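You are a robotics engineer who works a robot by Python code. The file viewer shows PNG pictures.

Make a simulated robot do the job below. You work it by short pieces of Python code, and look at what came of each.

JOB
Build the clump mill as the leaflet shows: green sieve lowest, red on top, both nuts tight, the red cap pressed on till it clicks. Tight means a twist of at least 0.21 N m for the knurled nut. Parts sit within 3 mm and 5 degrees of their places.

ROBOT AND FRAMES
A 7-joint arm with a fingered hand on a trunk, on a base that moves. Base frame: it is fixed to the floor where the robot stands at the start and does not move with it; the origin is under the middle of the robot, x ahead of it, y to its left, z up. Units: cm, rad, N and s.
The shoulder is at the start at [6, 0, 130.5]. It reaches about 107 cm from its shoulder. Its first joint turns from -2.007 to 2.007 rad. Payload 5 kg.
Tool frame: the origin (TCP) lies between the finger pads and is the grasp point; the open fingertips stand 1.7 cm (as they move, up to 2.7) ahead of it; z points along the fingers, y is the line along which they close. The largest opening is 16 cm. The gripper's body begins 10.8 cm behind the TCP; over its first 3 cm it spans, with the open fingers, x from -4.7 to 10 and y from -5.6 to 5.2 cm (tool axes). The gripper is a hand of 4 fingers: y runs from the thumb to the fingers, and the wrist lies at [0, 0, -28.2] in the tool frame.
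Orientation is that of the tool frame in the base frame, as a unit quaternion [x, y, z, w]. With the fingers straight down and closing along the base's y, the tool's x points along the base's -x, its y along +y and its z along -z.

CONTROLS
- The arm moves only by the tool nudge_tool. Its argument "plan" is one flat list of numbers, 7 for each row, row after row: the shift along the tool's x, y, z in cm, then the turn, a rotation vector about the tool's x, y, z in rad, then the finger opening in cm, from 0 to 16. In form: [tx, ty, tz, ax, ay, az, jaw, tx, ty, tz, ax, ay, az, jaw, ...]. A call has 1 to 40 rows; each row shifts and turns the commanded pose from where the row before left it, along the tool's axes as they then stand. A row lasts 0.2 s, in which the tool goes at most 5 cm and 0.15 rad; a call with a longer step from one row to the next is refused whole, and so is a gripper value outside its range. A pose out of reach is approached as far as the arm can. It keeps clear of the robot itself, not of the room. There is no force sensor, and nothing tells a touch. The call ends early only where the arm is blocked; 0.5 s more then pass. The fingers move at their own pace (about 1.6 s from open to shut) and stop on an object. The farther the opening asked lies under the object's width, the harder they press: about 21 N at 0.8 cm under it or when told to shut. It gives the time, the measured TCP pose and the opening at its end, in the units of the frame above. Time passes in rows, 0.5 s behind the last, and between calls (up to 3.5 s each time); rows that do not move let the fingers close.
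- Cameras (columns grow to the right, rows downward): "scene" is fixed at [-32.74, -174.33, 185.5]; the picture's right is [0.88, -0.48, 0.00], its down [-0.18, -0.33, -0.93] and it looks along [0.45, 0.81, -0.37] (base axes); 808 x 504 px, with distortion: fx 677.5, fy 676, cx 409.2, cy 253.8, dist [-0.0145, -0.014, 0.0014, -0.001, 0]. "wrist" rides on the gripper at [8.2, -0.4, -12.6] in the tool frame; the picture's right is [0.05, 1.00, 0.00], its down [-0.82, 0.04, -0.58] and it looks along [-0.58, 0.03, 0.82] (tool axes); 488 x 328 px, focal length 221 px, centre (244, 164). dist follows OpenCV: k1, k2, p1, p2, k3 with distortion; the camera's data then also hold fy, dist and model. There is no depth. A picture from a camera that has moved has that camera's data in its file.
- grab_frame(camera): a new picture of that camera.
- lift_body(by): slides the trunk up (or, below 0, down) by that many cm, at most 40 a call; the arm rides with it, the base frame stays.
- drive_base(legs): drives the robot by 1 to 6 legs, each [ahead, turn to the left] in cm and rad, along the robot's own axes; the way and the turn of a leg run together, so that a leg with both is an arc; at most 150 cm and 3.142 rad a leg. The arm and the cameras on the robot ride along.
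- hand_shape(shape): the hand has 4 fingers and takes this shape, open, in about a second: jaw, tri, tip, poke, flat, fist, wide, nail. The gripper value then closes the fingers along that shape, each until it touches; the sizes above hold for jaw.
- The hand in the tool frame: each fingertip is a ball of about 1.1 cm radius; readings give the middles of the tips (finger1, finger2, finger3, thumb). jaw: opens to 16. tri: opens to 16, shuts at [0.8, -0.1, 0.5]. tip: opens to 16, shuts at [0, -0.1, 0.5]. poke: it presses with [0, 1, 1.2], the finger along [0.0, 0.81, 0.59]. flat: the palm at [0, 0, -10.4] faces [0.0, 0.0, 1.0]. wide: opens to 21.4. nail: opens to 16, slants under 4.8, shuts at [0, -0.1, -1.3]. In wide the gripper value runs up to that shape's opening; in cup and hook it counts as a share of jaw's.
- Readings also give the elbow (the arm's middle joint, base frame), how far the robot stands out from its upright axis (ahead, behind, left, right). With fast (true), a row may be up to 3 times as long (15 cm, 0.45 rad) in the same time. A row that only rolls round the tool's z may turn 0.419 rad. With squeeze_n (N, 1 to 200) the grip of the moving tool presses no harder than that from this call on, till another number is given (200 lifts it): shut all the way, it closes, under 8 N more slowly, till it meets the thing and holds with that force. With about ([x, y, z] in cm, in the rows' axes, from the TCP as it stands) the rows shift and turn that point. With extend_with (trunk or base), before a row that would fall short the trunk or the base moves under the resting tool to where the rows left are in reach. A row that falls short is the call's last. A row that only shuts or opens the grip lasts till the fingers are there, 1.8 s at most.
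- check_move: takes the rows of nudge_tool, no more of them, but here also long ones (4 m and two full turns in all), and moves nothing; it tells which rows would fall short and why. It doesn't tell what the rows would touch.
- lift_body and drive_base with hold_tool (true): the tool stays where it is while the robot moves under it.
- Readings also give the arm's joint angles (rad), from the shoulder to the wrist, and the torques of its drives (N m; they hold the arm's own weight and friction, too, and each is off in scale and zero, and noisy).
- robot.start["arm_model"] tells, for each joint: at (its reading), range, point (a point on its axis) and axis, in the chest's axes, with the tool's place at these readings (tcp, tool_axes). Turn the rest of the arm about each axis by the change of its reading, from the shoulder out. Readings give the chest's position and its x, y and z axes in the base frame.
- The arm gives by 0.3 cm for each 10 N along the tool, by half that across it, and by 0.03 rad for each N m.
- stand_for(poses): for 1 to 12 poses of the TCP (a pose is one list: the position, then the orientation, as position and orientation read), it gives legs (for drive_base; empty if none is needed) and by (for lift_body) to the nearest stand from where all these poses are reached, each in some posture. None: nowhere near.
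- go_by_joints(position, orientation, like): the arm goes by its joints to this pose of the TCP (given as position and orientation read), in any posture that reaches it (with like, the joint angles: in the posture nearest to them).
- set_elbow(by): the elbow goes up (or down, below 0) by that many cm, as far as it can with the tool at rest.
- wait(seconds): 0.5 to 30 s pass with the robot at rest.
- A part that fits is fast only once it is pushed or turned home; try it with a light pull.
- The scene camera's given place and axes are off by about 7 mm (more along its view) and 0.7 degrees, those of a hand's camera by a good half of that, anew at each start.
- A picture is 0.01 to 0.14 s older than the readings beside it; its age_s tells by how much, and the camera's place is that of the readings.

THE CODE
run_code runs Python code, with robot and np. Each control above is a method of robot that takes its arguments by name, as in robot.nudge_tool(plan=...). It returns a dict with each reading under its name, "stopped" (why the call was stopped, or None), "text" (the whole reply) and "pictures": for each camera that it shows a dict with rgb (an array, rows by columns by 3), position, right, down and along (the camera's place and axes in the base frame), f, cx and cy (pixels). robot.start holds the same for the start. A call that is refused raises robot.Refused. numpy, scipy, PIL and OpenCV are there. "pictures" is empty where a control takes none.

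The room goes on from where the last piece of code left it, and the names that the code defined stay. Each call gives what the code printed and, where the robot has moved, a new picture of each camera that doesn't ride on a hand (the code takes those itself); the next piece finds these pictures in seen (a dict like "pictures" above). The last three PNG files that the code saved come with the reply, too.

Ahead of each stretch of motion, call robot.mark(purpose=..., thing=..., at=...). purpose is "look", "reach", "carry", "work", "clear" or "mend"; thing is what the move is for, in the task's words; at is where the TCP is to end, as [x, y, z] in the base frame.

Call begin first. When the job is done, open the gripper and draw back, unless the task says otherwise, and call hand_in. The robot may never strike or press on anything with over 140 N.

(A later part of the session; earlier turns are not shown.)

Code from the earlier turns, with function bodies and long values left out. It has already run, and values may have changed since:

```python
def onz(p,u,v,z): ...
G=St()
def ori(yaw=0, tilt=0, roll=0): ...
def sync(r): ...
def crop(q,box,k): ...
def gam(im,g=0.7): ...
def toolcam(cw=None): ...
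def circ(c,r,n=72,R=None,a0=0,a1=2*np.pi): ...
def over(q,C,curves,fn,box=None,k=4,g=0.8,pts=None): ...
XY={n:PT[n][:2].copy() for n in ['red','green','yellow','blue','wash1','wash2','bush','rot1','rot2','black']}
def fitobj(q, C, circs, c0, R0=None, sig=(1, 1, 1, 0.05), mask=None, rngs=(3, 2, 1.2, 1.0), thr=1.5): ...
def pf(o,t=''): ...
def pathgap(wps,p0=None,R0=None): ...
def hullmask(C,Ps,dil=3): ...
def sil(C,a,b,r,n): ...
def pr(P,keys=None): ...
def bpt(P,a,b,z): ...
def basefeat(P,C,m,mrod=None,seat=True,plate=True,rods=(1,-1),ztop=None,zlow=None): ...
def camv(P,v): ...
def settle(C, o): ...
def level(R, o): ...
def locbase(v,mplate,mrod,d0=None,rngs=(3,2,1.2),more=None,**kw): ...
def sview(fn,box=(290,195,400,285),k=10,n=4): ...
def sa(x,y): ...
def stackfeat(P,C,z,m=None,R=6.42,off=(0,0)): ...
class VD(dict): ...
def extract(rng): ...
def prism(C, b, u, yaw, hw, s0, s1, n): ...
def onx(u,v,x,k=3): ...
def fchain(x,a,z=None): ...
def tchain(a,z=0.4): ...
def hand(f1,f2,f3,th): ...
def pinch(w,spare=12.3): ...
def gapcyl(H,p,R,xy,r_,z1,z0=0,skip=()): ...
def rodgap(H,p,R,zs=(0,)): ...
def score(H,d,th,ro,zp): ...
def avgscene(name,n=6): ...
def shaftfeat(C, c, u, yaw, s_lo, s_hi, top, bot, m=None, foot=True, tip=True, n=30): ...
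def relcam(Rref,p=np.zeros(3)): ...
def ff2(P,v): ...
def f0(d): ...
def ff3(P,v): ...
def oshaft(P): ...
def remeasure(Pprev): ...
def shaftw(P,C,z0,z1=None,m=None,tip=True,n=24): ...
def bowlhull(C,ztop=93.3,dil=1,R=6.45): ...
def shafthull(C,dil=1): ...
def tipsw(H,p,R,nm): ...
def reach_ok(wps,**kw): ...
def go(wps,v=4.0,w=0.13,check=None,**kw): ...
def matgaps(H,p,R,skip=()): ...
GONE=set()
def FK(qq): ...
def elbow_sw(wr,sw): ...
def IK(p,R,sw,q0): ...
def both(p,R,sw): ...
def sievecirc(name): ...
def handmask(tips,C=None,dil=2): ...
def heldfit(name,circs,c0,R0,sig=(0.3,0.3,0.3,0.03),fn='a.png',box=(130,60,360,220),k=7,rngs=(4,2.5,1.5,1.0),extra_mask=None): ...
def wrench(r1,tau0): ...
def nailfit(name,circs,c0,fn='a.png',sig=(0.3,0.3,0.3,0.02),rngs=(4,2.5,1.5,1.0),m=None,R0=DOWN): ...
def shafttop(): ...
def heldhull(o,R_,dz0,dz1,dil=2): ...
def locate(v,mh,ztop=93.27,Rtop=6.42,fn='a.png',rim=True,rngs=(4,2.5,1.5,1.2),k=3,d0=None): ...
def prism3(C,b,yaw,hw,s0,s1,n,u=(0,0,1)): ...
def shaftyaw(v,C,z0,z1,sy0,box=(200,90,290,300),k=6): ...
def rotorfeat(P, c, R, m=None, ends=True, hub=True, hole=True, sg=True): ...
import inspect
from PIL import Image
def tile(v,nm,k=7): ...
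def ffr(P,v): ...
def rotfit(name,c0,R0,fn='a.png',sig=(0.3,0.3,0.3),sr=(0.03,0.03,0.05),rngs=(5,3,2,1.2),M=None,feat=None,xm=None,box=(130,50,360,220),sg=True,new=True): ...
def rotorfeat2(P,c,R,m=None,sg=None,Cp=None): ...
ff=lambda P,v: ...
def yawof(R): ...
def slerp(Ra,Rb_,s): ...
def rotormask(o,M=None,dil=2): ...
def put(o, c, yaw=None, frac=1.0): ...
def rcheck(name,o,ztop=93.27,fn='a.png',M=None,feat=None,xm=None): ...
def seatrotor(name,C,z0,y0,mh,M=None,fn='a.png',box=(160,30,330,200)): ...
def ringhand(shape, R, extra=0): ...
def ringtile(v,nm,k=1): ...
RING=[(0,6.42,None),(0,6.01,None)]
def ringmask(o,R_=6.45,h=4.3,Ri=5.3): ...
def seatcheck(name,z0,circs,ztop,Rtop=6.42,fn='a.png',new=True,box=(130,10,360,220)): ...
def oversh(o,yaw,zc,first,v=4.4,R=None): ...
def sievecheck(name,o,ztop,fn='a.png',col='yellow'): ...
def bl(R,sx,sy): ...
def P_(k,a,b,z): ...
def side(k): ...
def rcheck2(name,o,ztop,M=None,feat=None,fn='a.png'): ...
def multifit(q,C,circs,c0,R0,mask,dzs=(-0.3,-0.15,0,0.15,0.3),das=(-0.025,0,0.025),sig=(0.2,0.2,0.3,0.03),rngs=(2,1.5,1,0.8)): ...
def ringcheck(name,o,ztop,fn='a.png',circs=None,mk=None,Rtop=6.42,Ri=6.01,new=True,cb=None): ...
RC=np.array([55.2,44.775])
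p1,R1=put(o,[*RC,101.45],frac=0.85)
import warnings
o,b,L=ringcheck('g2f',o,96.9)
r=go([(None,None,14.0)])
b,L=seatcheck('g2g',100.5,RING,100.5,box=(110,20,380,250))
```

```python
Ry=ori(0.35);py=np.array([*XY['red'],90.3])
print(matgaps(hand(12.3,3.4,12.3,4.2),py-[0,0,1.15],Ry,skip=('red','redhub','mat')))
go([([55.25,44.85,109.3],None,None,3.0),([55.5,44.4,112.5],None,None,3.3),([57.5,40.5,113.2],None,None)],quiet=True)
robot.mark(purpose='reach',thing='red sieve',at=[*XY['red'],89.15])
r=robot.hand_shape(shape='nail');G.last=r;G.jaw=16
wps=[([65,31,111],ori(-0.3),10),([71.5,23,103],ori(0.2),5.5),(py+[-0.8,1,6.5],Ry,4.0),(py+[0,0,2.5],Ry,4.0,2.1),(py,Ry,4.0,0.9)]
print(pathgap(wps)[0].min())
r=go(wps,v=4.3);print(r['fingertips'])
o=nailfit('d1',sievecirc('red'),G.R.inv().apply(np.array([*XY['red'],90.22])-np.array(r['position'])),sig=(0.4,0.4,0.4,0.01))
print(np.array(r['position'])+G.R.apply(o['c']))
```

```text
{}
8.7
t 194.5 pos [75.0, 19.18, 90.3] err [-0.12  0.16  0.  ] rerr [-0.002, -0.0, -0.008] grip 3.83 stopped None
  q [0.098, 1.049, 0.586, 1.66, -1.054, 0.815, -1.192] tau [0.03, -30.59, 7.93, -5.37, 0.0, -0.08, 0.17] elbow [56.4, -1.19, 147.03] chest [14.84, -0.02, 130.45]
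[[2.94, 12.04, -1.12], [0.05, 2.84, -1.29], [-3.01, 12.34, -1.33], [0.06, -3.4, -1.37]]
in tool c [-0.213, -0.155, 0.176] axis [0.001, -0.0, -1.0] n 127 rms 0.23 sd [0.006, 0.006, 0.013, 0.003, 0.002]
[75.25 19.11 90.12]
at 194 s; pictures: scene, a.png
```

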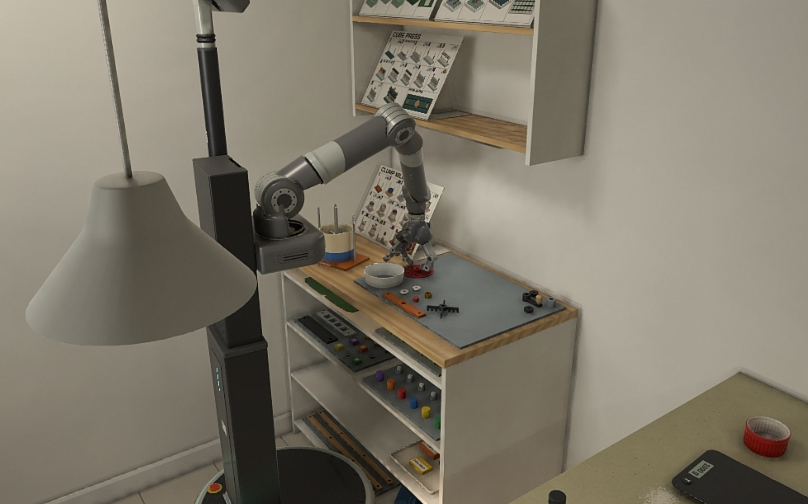

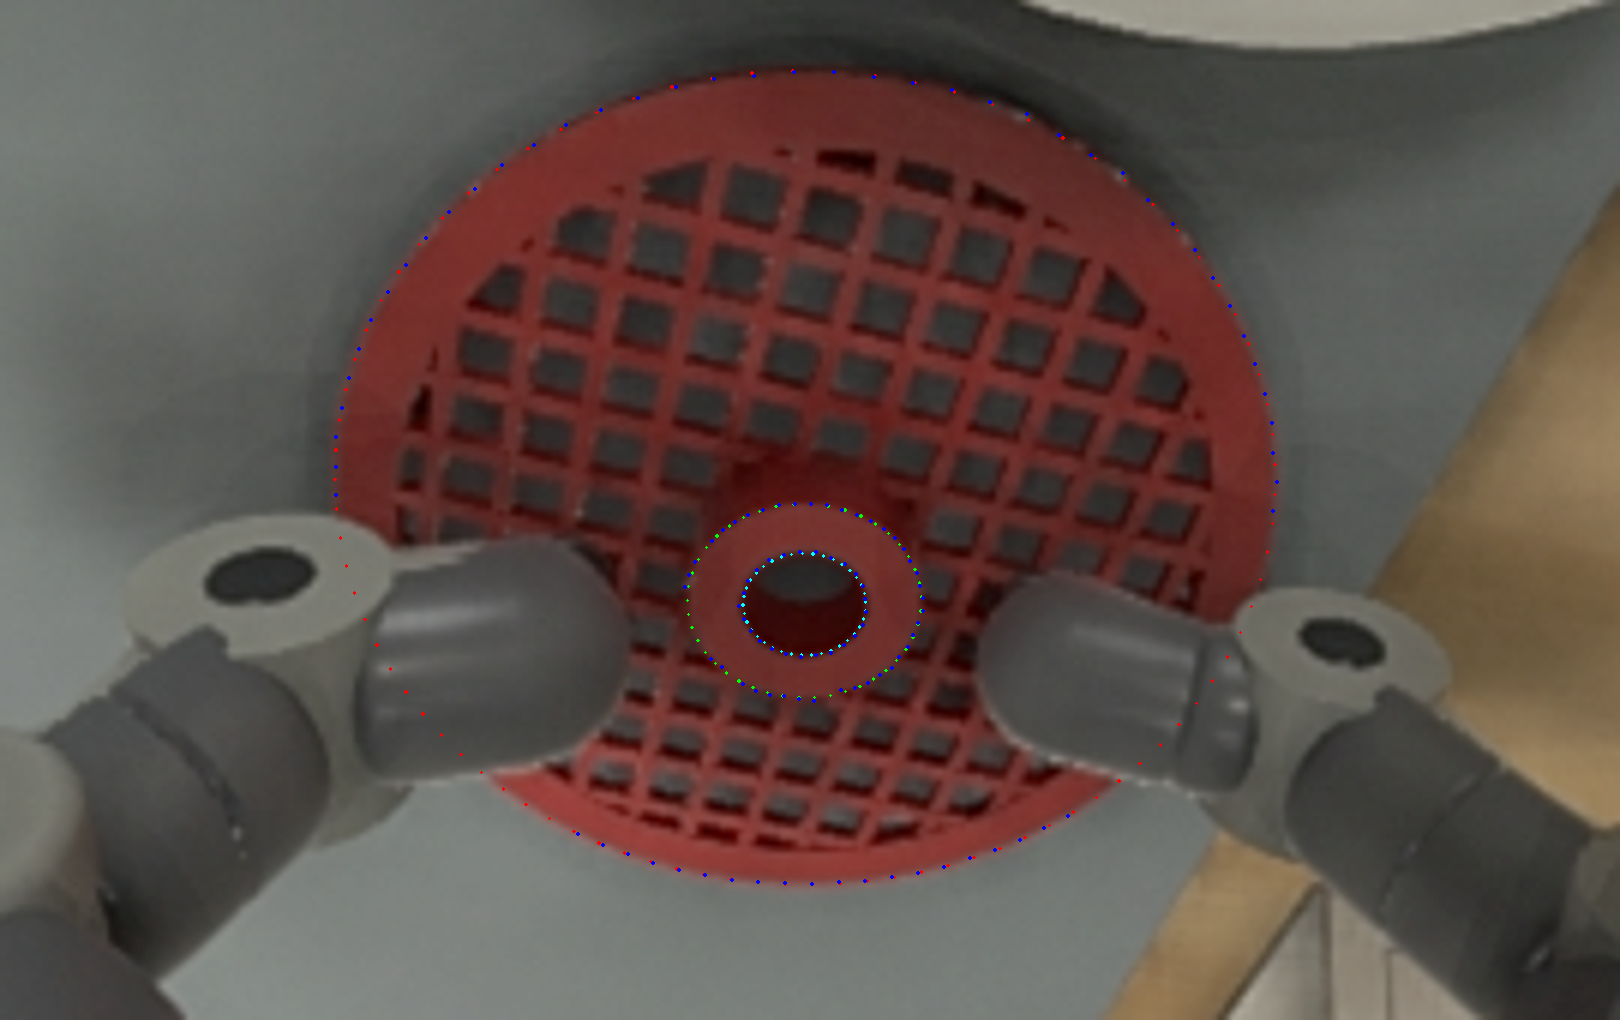

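```python
sync(G.last)
d=G.R.apply(o['c']-[0,-0.05,-1.04])
r=go([(G.p+d*[1,1,0.4],None,4.0),(G.p+d,None,3.6,0.4)])
o=nailfit('d2',sievecirc('red'),[0,0,-1.05],sig=(0.3,0.3,0.3,0.01),fn=None)
if abs(o['c'][0])<0.13 and abs(o['c'][1])<0.2 and o['c'][2]<-0.93:
    go([(None,None,0)],squeeze_n=5,quiet=True);print(G.last['fingertips'],G.last['grip_width'])
    robot.mark(purpose='carry',thing='red sieve',at=[55.2,44.9,99.9])
    r=go([(G.p+[0,0,3.2],None,None,0.8)]);print(r['fingertips'])
    o=nailfit('d4',sievecirc('red'),o['c'],sig=(0.3,0.3,0.3,0.03))
```

```text
t 195.6 pos [75.22, 18.99, 89.2] err [-0.02 -0.16  0.12] rerr [0.0, 0.0, 0.0] grip 3.63 stopped None
  q [0.091, 1.075, 0.574, 1.639, -1.059, 0.805, -1.19] tau [0.52, -31.55, 7.73, -5.58, -0.05, -0.02, 0.15] elbow [56.48, -0.69, 145.88] chest [14.85, -0.02, 130.45]
in tool c [0.093, -0.004, -1.052] axis [0.001, -0.0, -1.0] n 126 rms 0.24 sd [0.006, 0.006, 0.011, 0.003, 0.002]
[[3.0, 12.03, -1.09], [0.0, 2.04, -1.16], [-3.01, 12.14, -1.14], [0.0, -2.58, -1.34]] 2.28
t 198.0 pos [75.24, 19.03, 92.35] err [ 0.   -0.12  0.07] rerr [0.001, -0.004, 0.0] grip 2.12 stopped None
  q [0.112, 1.014, 0.602, 1.662, -1.033, 0.848, -1.229] tau [0.14, -30.71, 7.14, -6.33, 0.1, 0.25, 0.06] elbow [55.52, -1.42, 148.14] chest [14.86, -0.02, 130.45]
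[[3.04, 10.05, 0.23], [0.0, 2.04, -1.16], [-3.07, 10.15, 0.13], [0.01, -2.48, -1.4]]
in tool c [0.082, -0.08, -1.017] axis [0.009, -0.022, -1.0] n 117 rms 0.27 sd [0.007, 0.006, 0.012, 0.003, 0.002]
at 198 s; pictures: scene, a.png
```

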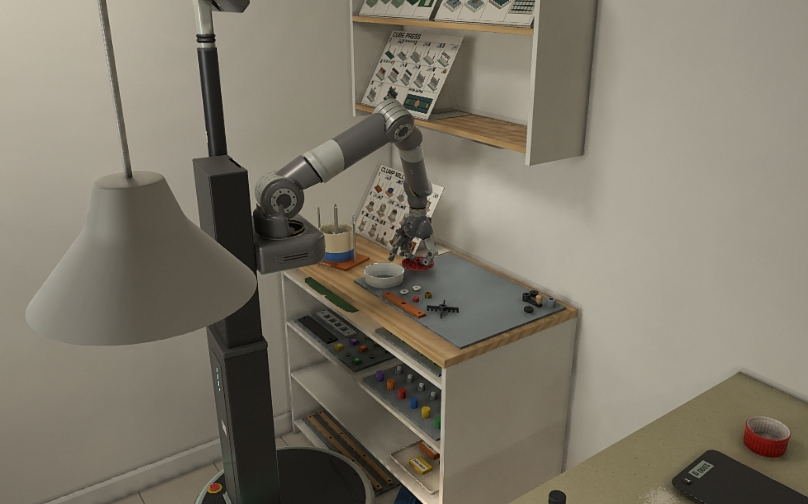

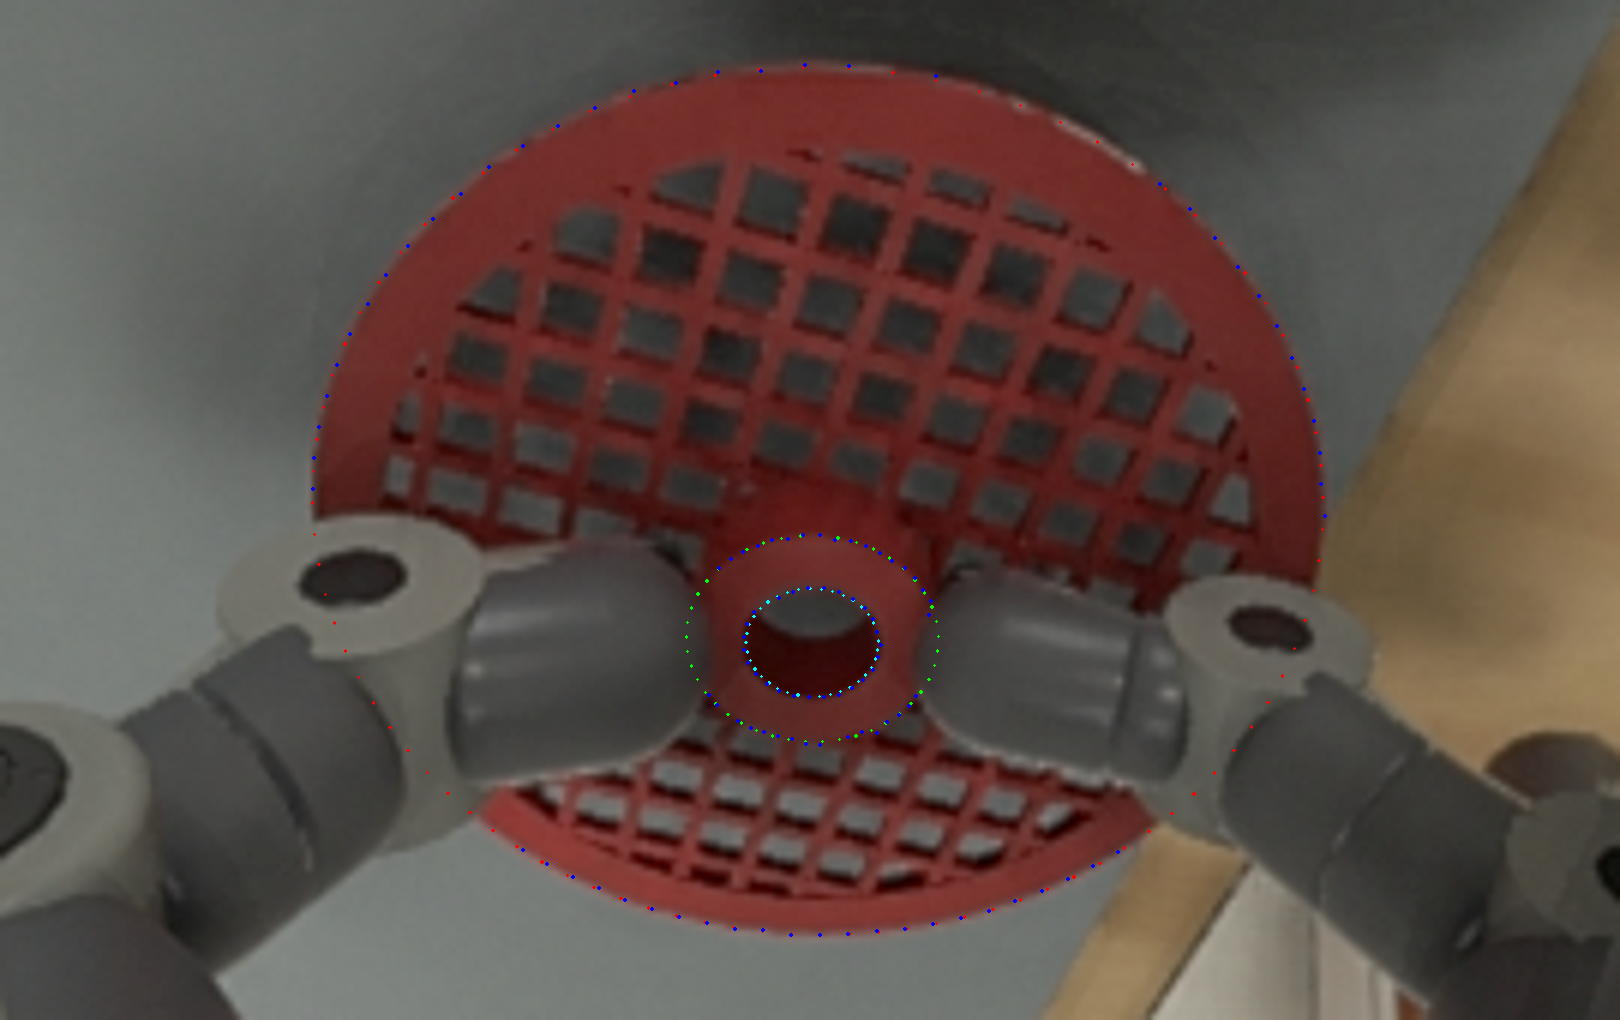

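```python
sync(G.last);GONE|={'red','redhub','yellowhub'}
r=oversh(o,-0.6,112.35,[([74.6,19.2,96],0.03,2.0),([70.5,21,104],0.35,4.4),([65,26,111.7],0.75,4.4)]);print(r['fingertips'])
o,L=sievecheck('d5',o,100.5,col='red')
```

```text
shelf 8.8
t 201.7 pos [55.52, 44.62, 111.5] err [ 0.22 -0.2   0.17] rerr [-0.002, 0.006, 0.01] grip 0.0 stopped None
  q [-0.403, 0.665, 0.679, 1.681, -0.784, 1.164, -0.044] tau [0.44, -27.72, 6.01, -8.22, 0.0, -0.03, 0.33] elbow [43.93, 12.84, 158.84] chest [14.89, 0.18, 130.36]
[[3.02, 10.0, 0.14], [0.08, 0.75, -1.23], [-3.01, 10.05, 0.19], [-0.05, -1.2, -1.36]]
in tool c [-0.041, -0.251, -0.891] axis [0.007, -0.075, -0.997] n 34 rms 0.44 sd [0.013, 0.02, 0.029, 0.007, 0.005]
loc n 83 rms 0.27 d [0.029, -0.115, -0.121, -0.003, 0.002, 0.001] sd [0.017, 0.015, 0.053, 0.001, 0.001, 0.002]
hub [55.384, 44.524, 112.286] hole foot [55.418, 44.585, 110.828] axis [-0.023, -0.042, 0.999] tcp [ 55.47  44.74 111.39]
at 202 s; pictures: scene, a.png
```

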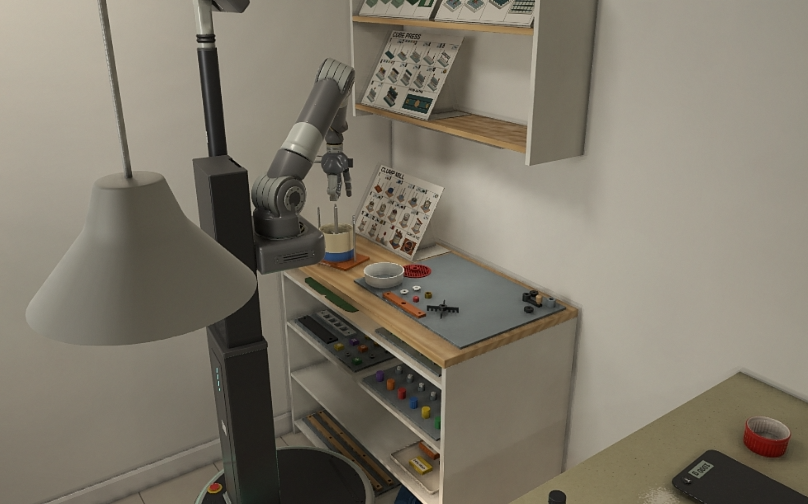

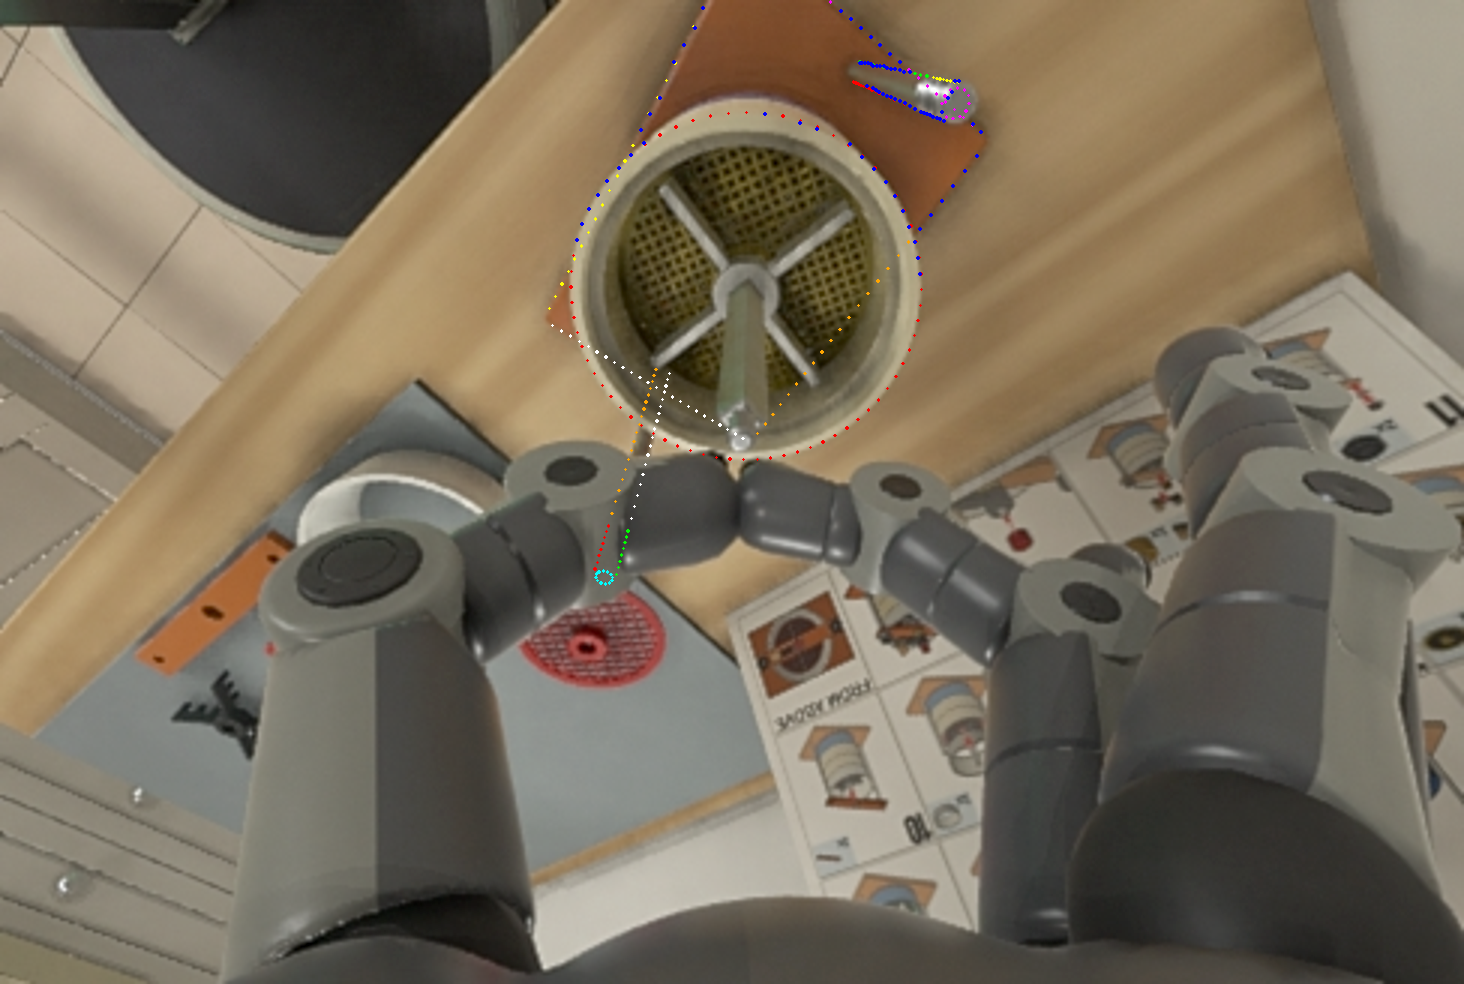

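```python
GONE-={'red','redhub'}
q=G.pics['d5'];mh=handmask(q['tips'],dil=4);L=locate('d5',mh,ztop=100.5,fn=None);C=L['C']
uvh=np.array([[587,640]])/3-0.33;print('hub by hole',onz(C,uvh,90.17) if True else '')
h0=np.ravel(onz(C,uvh,90.17))
b=fitobj(q,C,sievecirc('red'),h0,mask=mh,sig=(0.5,0.5,0.1,0.03),rngs=(3,2,1.2));pf(b,'red')
hp=fitobj(q,C,[(0,7.02,None),(0,6.58,None)],[*XY['hop'],93.15],mask=mh,sig=(0.5,0.5,0.05,0.003),rngs=(3,2,1.2));pf(hp,'hopper');print(XY['hop'])
over(q,C,b['curves']+hp['curves'],'a.png',(80,130,260,250),8,pts=np.r_[b['pts'],hp['pts']])
sview('b.png',box=(350,245,450,305),k=14,n=8)
```

```text
loc n 110 rms 0.27 d [0.057, -0.088, -0.13, -0.004, 0.003, -0.0] sd [0.016, 0.015, 0.024, 0.001, 0.001, 0.001]
Traceback (most recent call last):
  File "code116", line 3, in <module>
    uvh=np.array([[587,640]])/3-0.33;print('hub by hole',onz(C,uvh,90.17) if True else '')
                                                         ~~~^^^^^^^^^^^^^
TypeError: onz() missing 1 required positional argument: 'z'
at 202 s; pictures: none, as the robot has not moved
```

```python
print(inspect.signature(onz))
h0=np.ravel(onz(C,587/3-0.33,640/3-0.33,90.17));print(h0)
b=fitobj(q,C,sievecirc('red'),h0,mask=mh,sig=(0.5,0.5,0.1,0.03),rngs=(3,2,1.2));pf(b,'red')
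hp=fitobj(q,C,[(0,7.02,None),(0,6.58,None)],[*XY['hop'],93.15],mask=mh,sig=(0.5,0.5,0.05,0.003),rngs=(3,2,1.2));pf(hp,'hopper');print(XY['hop'])
over(q,C,b['curves']+hp['curves'],'a.png',(80,130,260,250),8,pts=np.r_[b['pts'],hp['pts']])
sview('b.png',box=(350,245,450,305),k=14,n=8)
q2=G.pics['y5'];L2=locate('y5',handmask(q2['tips'])|hullmask(toolcam(),[circ([0,0,0],6)]),ztop=96.9,fn=None);L=locate('d5',mh,ztop=100.5,fn=None)
hp0=fitobj(q2,L2['C'],[(0,7.02,None),(0,6.58,None)],[*XY['hop'],93.15],mask=handmask(q2['tips'],dil=4),sig=(0.5,0.5,0.05,0.003),rngs=(3,2,1.2));pf(hp0,'hopper before')
b0=fitobj(q2,L2['C'],sievecirc('red'),[*XY['red'],90.17],mask=handmask(q2['tips'],dil=4),sig=(0.5,0.5,0.1,0.03),rngs=(3,2,1.2));pf(b0,'red before')
```

```text
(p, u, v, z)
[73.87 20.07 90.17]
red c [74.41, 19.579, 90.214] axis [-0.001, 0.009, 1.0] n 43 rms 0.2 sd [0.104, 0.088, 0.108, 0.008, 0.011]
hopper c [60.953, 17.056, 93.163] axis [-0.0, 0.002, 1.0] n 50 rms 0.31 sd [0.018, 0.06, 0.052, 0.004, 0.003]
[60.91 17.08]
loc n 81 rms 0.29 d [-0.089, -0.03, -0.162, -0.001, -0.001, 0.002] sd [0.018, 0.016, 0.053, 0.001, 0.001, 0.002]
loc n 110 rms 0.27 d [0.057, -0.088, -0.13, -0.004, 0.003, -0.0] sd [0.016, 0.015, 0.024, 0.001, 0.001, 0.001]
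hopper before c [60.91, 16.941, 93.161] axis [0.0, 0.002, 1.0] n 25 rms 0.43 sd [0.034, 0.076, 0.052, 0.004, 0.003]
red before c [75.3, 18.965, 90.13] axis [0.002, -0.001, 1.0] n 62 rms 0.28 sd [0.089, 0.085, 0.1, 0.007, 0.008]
at 202 s; pictures: a.png, b.png
```

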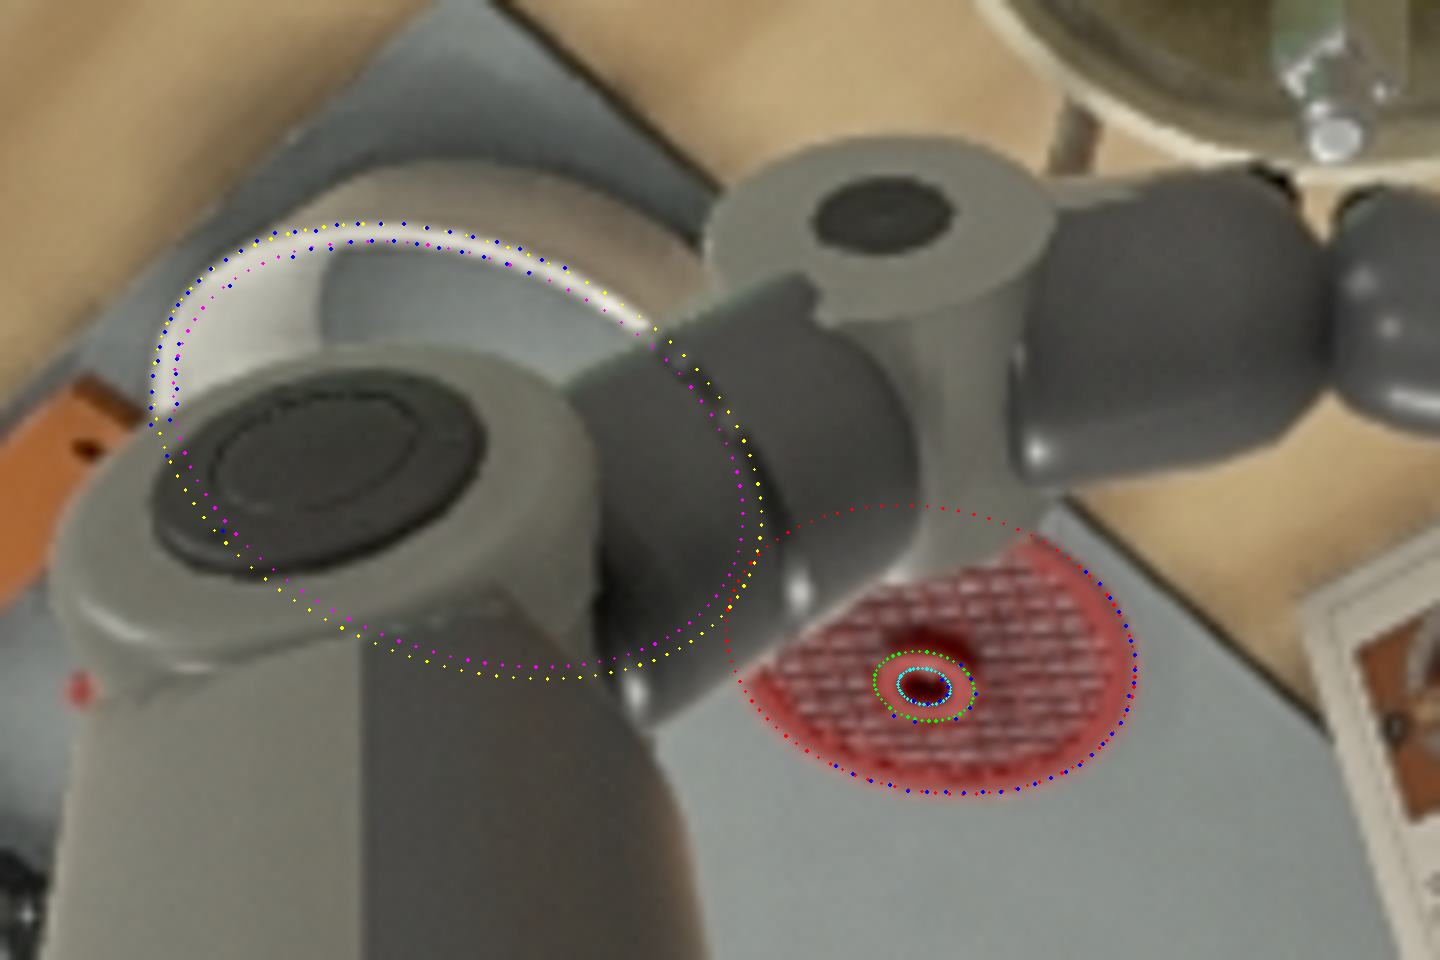

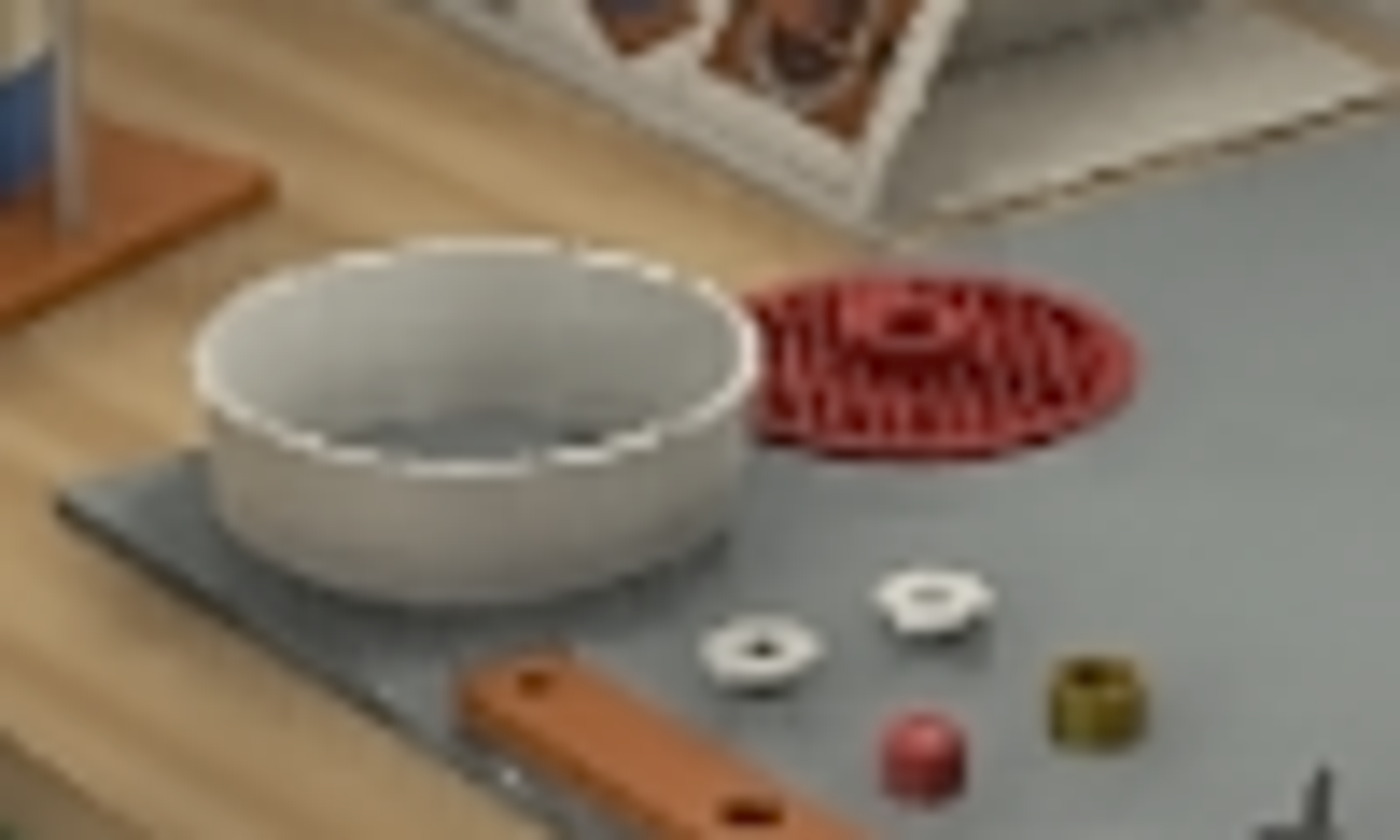

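```python
XY['red']=np.array([74.35,19.65]);py=np.array([*XY['red'],90.4])
robot.mark(purpose='mend',thing='red sieve',at=[*XY['red'],89.15])
wps=[([57.5,41,112.6],None,1.5),([65,31,111],ori(-0.3),4.0),([71,23.3,103],ori(0.2),4.0),(py+[-0.6,0.8,6.5],Ry,4.0),(py+[0,0,2.5],Ry,4.0,2.1),(py,Ry,4.0,0.9)]
print(pathgap(wps)[0].min())
r=go(wps,v=4.3);print(r['fingertips'])
o=nailfit('d6',sievecirc('red'),G.R.inv().apply(np.array([*XY['red'],90.15])-np.array(r['position'])),sig=(0.4,0.4,0.4,0.01),rngs=(6,4,2.5,1.5,1))
print(np.array(r['position'])+G.R.apply(o['c']))
ims=[gam(crop(G.pics[v],(200,125,290,195),8),0.7) for v in['y2','y3','y5','d2','d4','d5']]
W=Image.new('RGB',(2160,1120))
for i,im in enumerate(ims): W.paste(im,(720*(i%3),560*(i//3)))
W.resize((1620,840)).save('b.png')
```

```text
8.9
t 205.4 pos [74.2, 19.6, 90.26] err [-0.15 -0.05 -0.14] rerr [0.005, -0.003, -0.006] grip 3.68 stopped None
  q [0.087, 1.037, 0.579, 1.684, -1.044, 0.794, -1.175] tau [1.15, -30.99, 7.69, -5.46, 0.02, -0.01, 0.12] elbow [55.8, -0.76, 147.33] chest [14.92, -0.06, 130.3]
[[3.03, 12.54, -1.5], [0.03, 2.98, -1.16], [-2.97, 12.54, -1.49], [-0.05, -3.35, -1.35]]
in tool c [-0.313, -0.173, 0.128] axis [-0.001, 0.005, -1.0] n 115 rms 0.26 sd [0.007, 0.006, 0.014, 0.003, 0.002]
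[74.55 19.54 90.13]
at 205 s; pictures: scene, a.png, b.png
```

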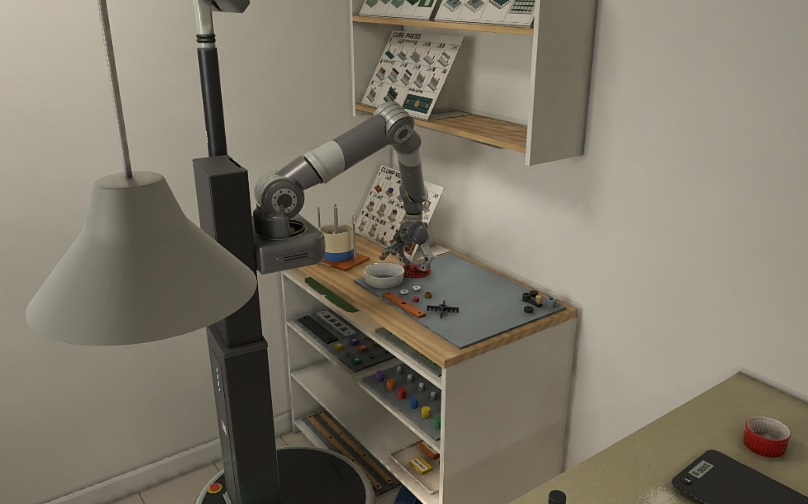

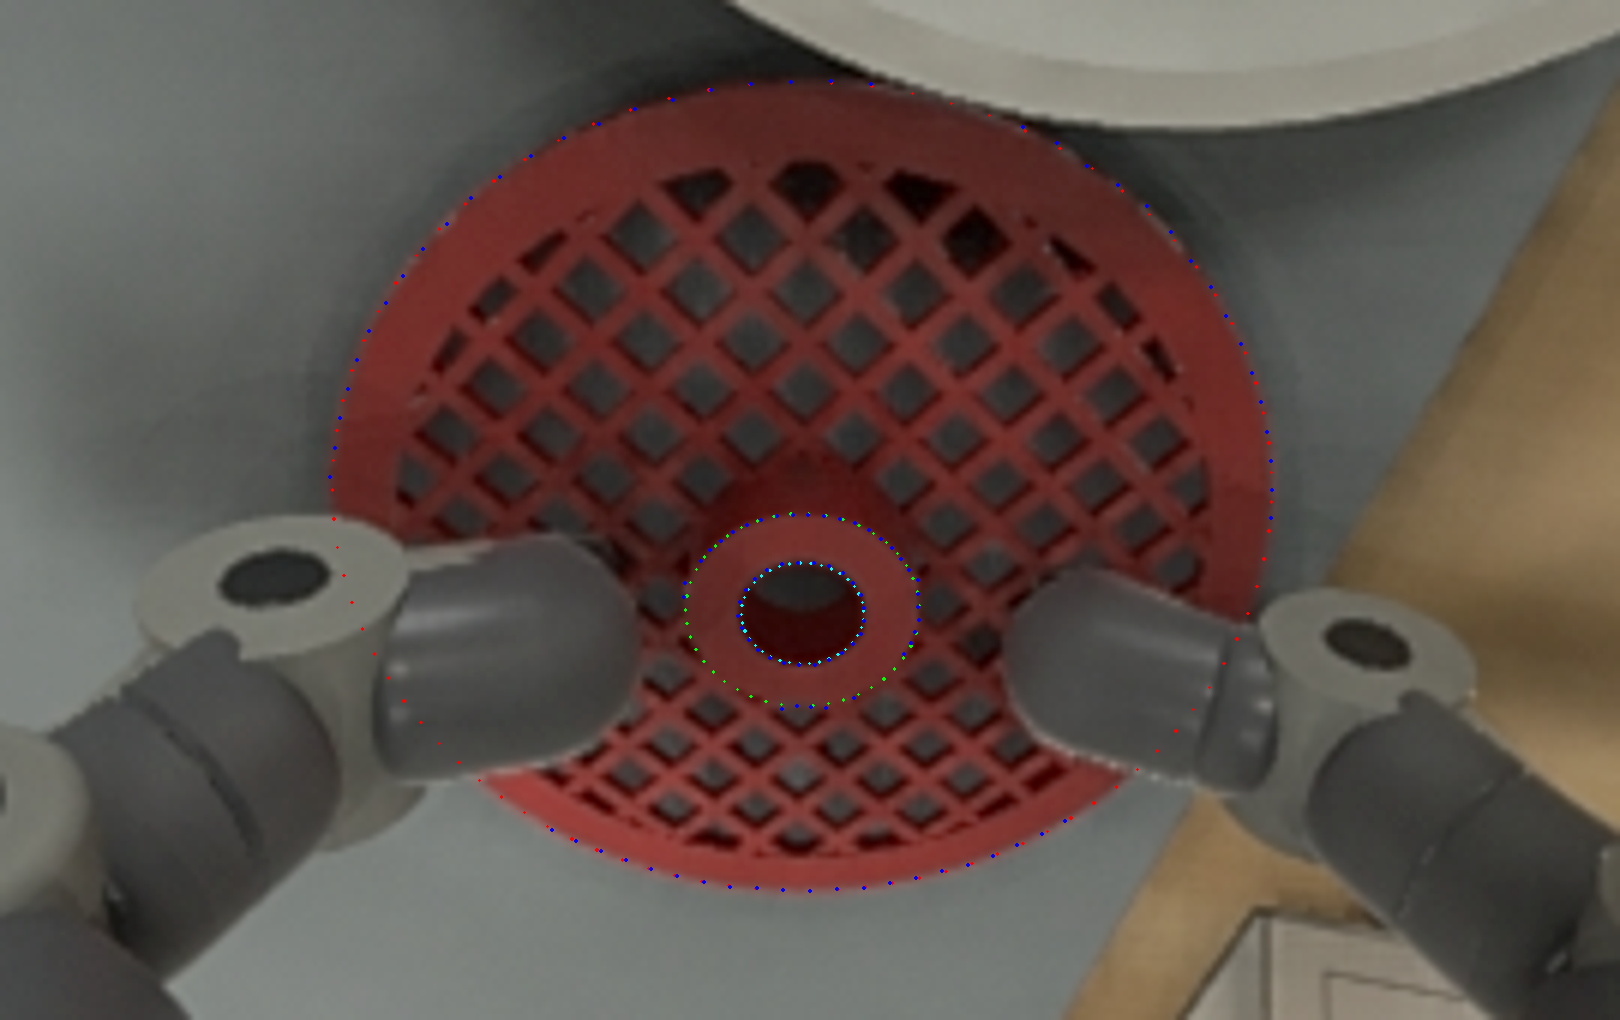

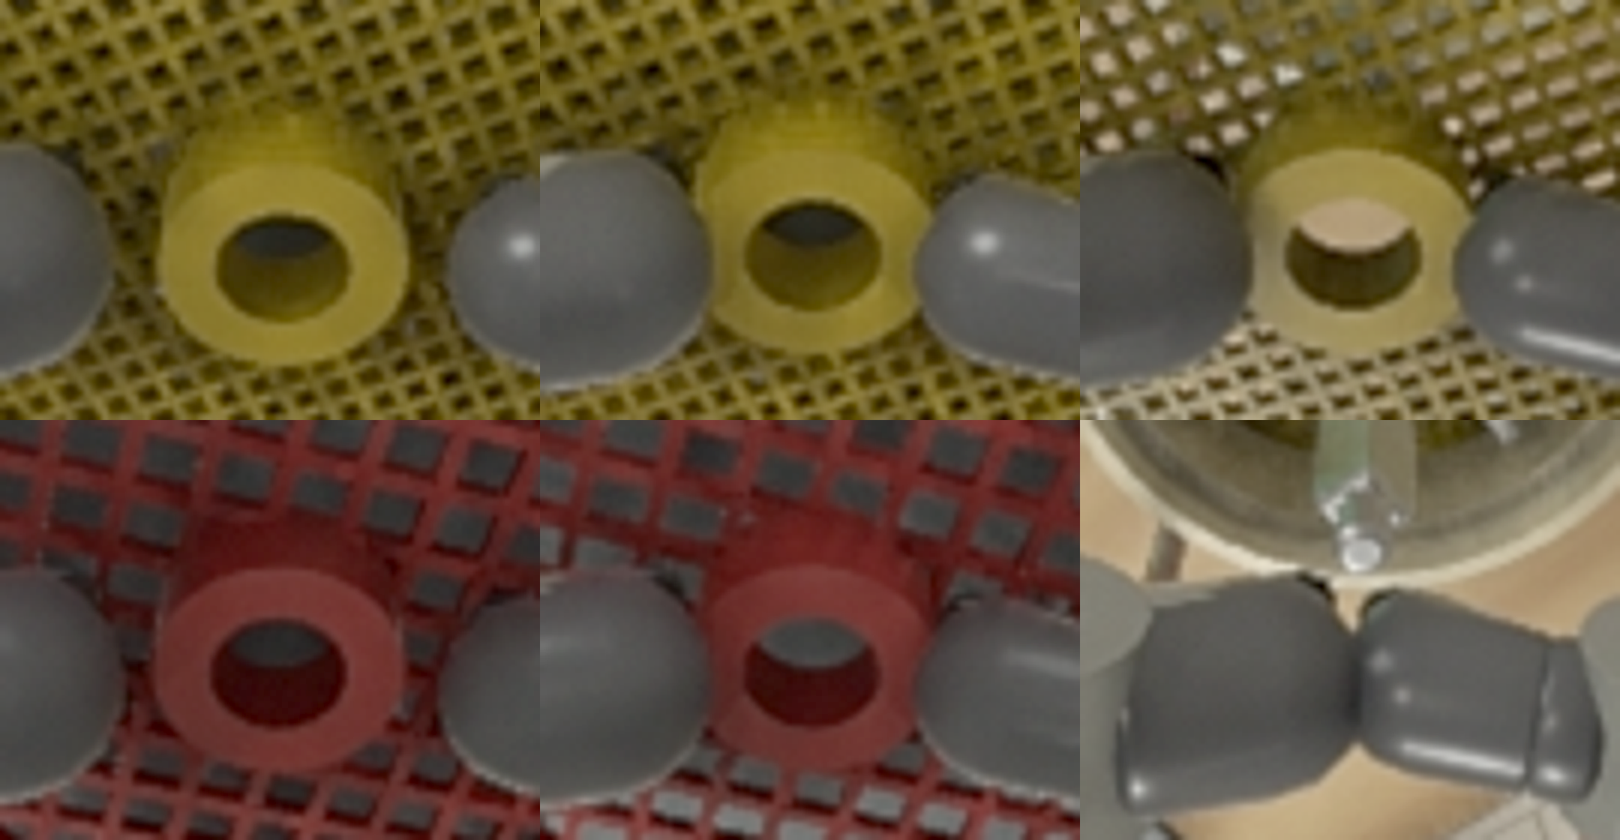

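```python
sync(G.last);tau0=G.last['joint torques']
d=G.R.apply(o['c']-[0.03,-0.08,-1.18])
r=go([(G.p+d*[1,1,0.4],None,4.0),(G.p+d,None,3.6,0.4)]);print(r['fingertips'])
o=nailfit('d7',sievecirc('red'),[0,0,-1.1],sig=(0.3,0.3,0.3,0.01))
```

```text
t 206.2 pos [74.55, 19.64, 89.19] err [-0.01  0.01  0.24] rerr [0.0, -0.002, -0.0] grip 3.68 stopped None
  q [0.079, 1.065, 0.569, 1.66, -1.047, 0.784, -1.173] tau [-0.08, -29.21, 6.88, -5.23, -0.08, 0.1, 0.21] elbow [56.35, -0.47, 146.0] chest [14.92, -0.06, 130.3]
[[3.03, 12.54, -1.5], [-0.04, 2.84, -1.29], [-2.97, 12.54, -1.49], [-0.01, -3.17, -1.37]]
in tool c [0.092, -0.068, -1.071] axis [0.001, 0.005, -1.0] n 122 rms 0.28 sd [0.006, 0.006, 0.011, 0.003, 0.002]
at 206 s; pictures: scene, a.png
```

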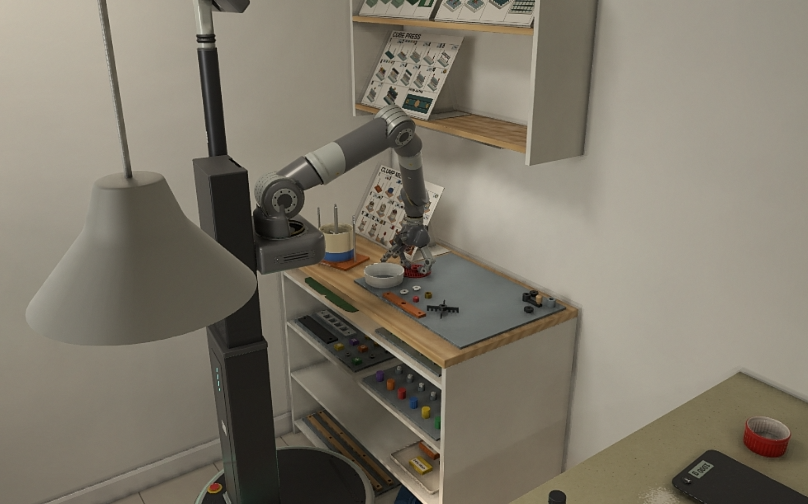

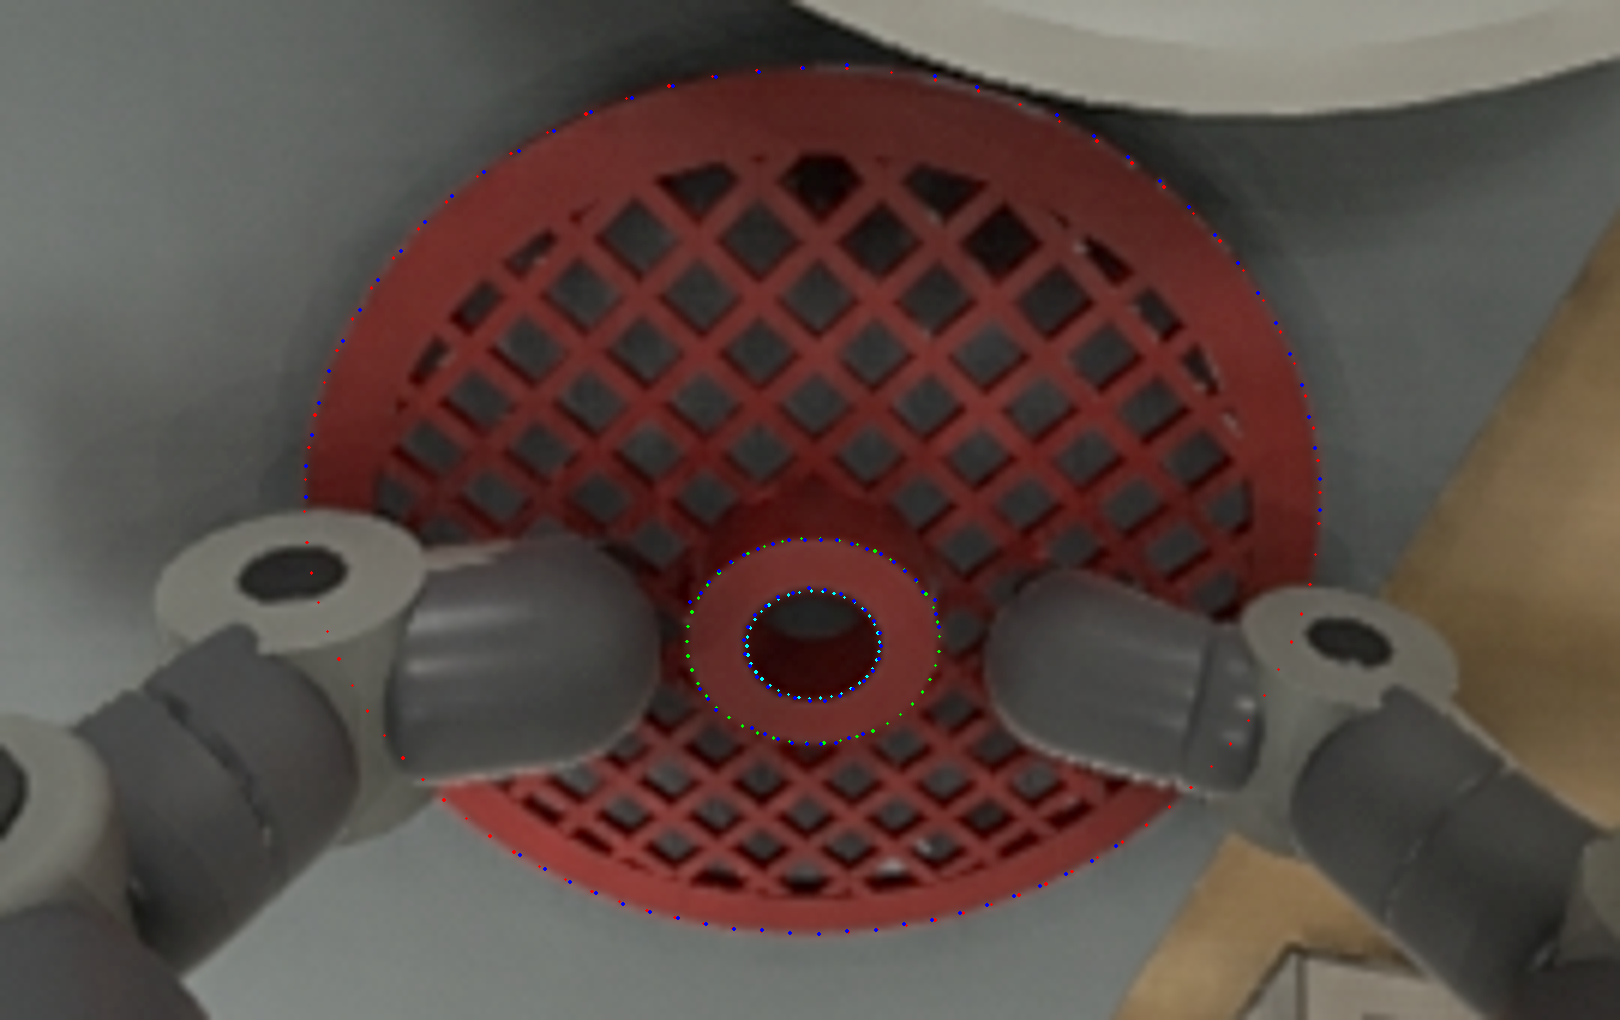

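```python
r=go([(None,None,0)],hold=3,squeeze_n=8);print(r['fingertips'])
o=nailfit('d8',sievecirc('red'),o['c'],sig=(0.3,0.3,0.3,0.02),fn=None)
robot.mark(purpose='carry',thing='red sieve',at=[55.2,44.9,99.9])
r=go([(G.p+[0.1,0,1.2],None,None,0.4)]);print(r['fingertips'])
o=nailfit('d9',sievecirc('red'),o['c'],sig=(0.3,0.3,0.3,0.03))
```

```text
t 207.5 pos [74.52, 19.75, 89.14] err [-0.04  0.12  0.19] rerr [-0.002, -0.002, -0.0] grip 2.42 stopped None
  q [0.077, 1.065, 0.567, 1.66, -1.049, 0.784, -1.171] tau [1.44, -30.35, 6.57, -5.22, -0.01, 0.12, 0.13] elbow [56.35, -0.47, 146.0] chest [14.92, -0.05, 130.29]
[[3.04, 11.77, -0.9], [0.01, 2.0, -1.29], [-3.0, 11.69, -0.8], [0.06, -2.66, -1.54]]
in tool c [0.084, -0.103, -1.155] axis [-0.0, 0.004, -1.0] n 118 rms 0.26 sd [0.006, 0.005, 0.011, 0.003, 0.002]
t 208.7 pos [74.59, 19.64, 90.22] err [-0.07  0.01  0.07] rerr [0.0, -0.002, -0.0] grip 2.21 stopped None
  q [0.087, 1.044, 0.578, 1.667, -1.038, 0.799, -1.187] tau [0.84, -30.91, 7.85, -5.55, 0.07, 0.07, 0.07] elbow [55.9, -0.69, 146.98] chest [14.93, -0.06, 130.3]
[[2.99, 9.93, 0.29], [0.0, 1.92, -1.21], [-2.97, 10.41, 0.09], [-0.05, -2.64, -1.38]]
in tool c [0.093, -0.106, -1.061] axis [-0.003, -0.011, -1.0] n 120 rms 0.28 sd [0.006, 0.006, 0.012, 0.003, 0.002]
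at 209 s; pictures: scene, a.png
```

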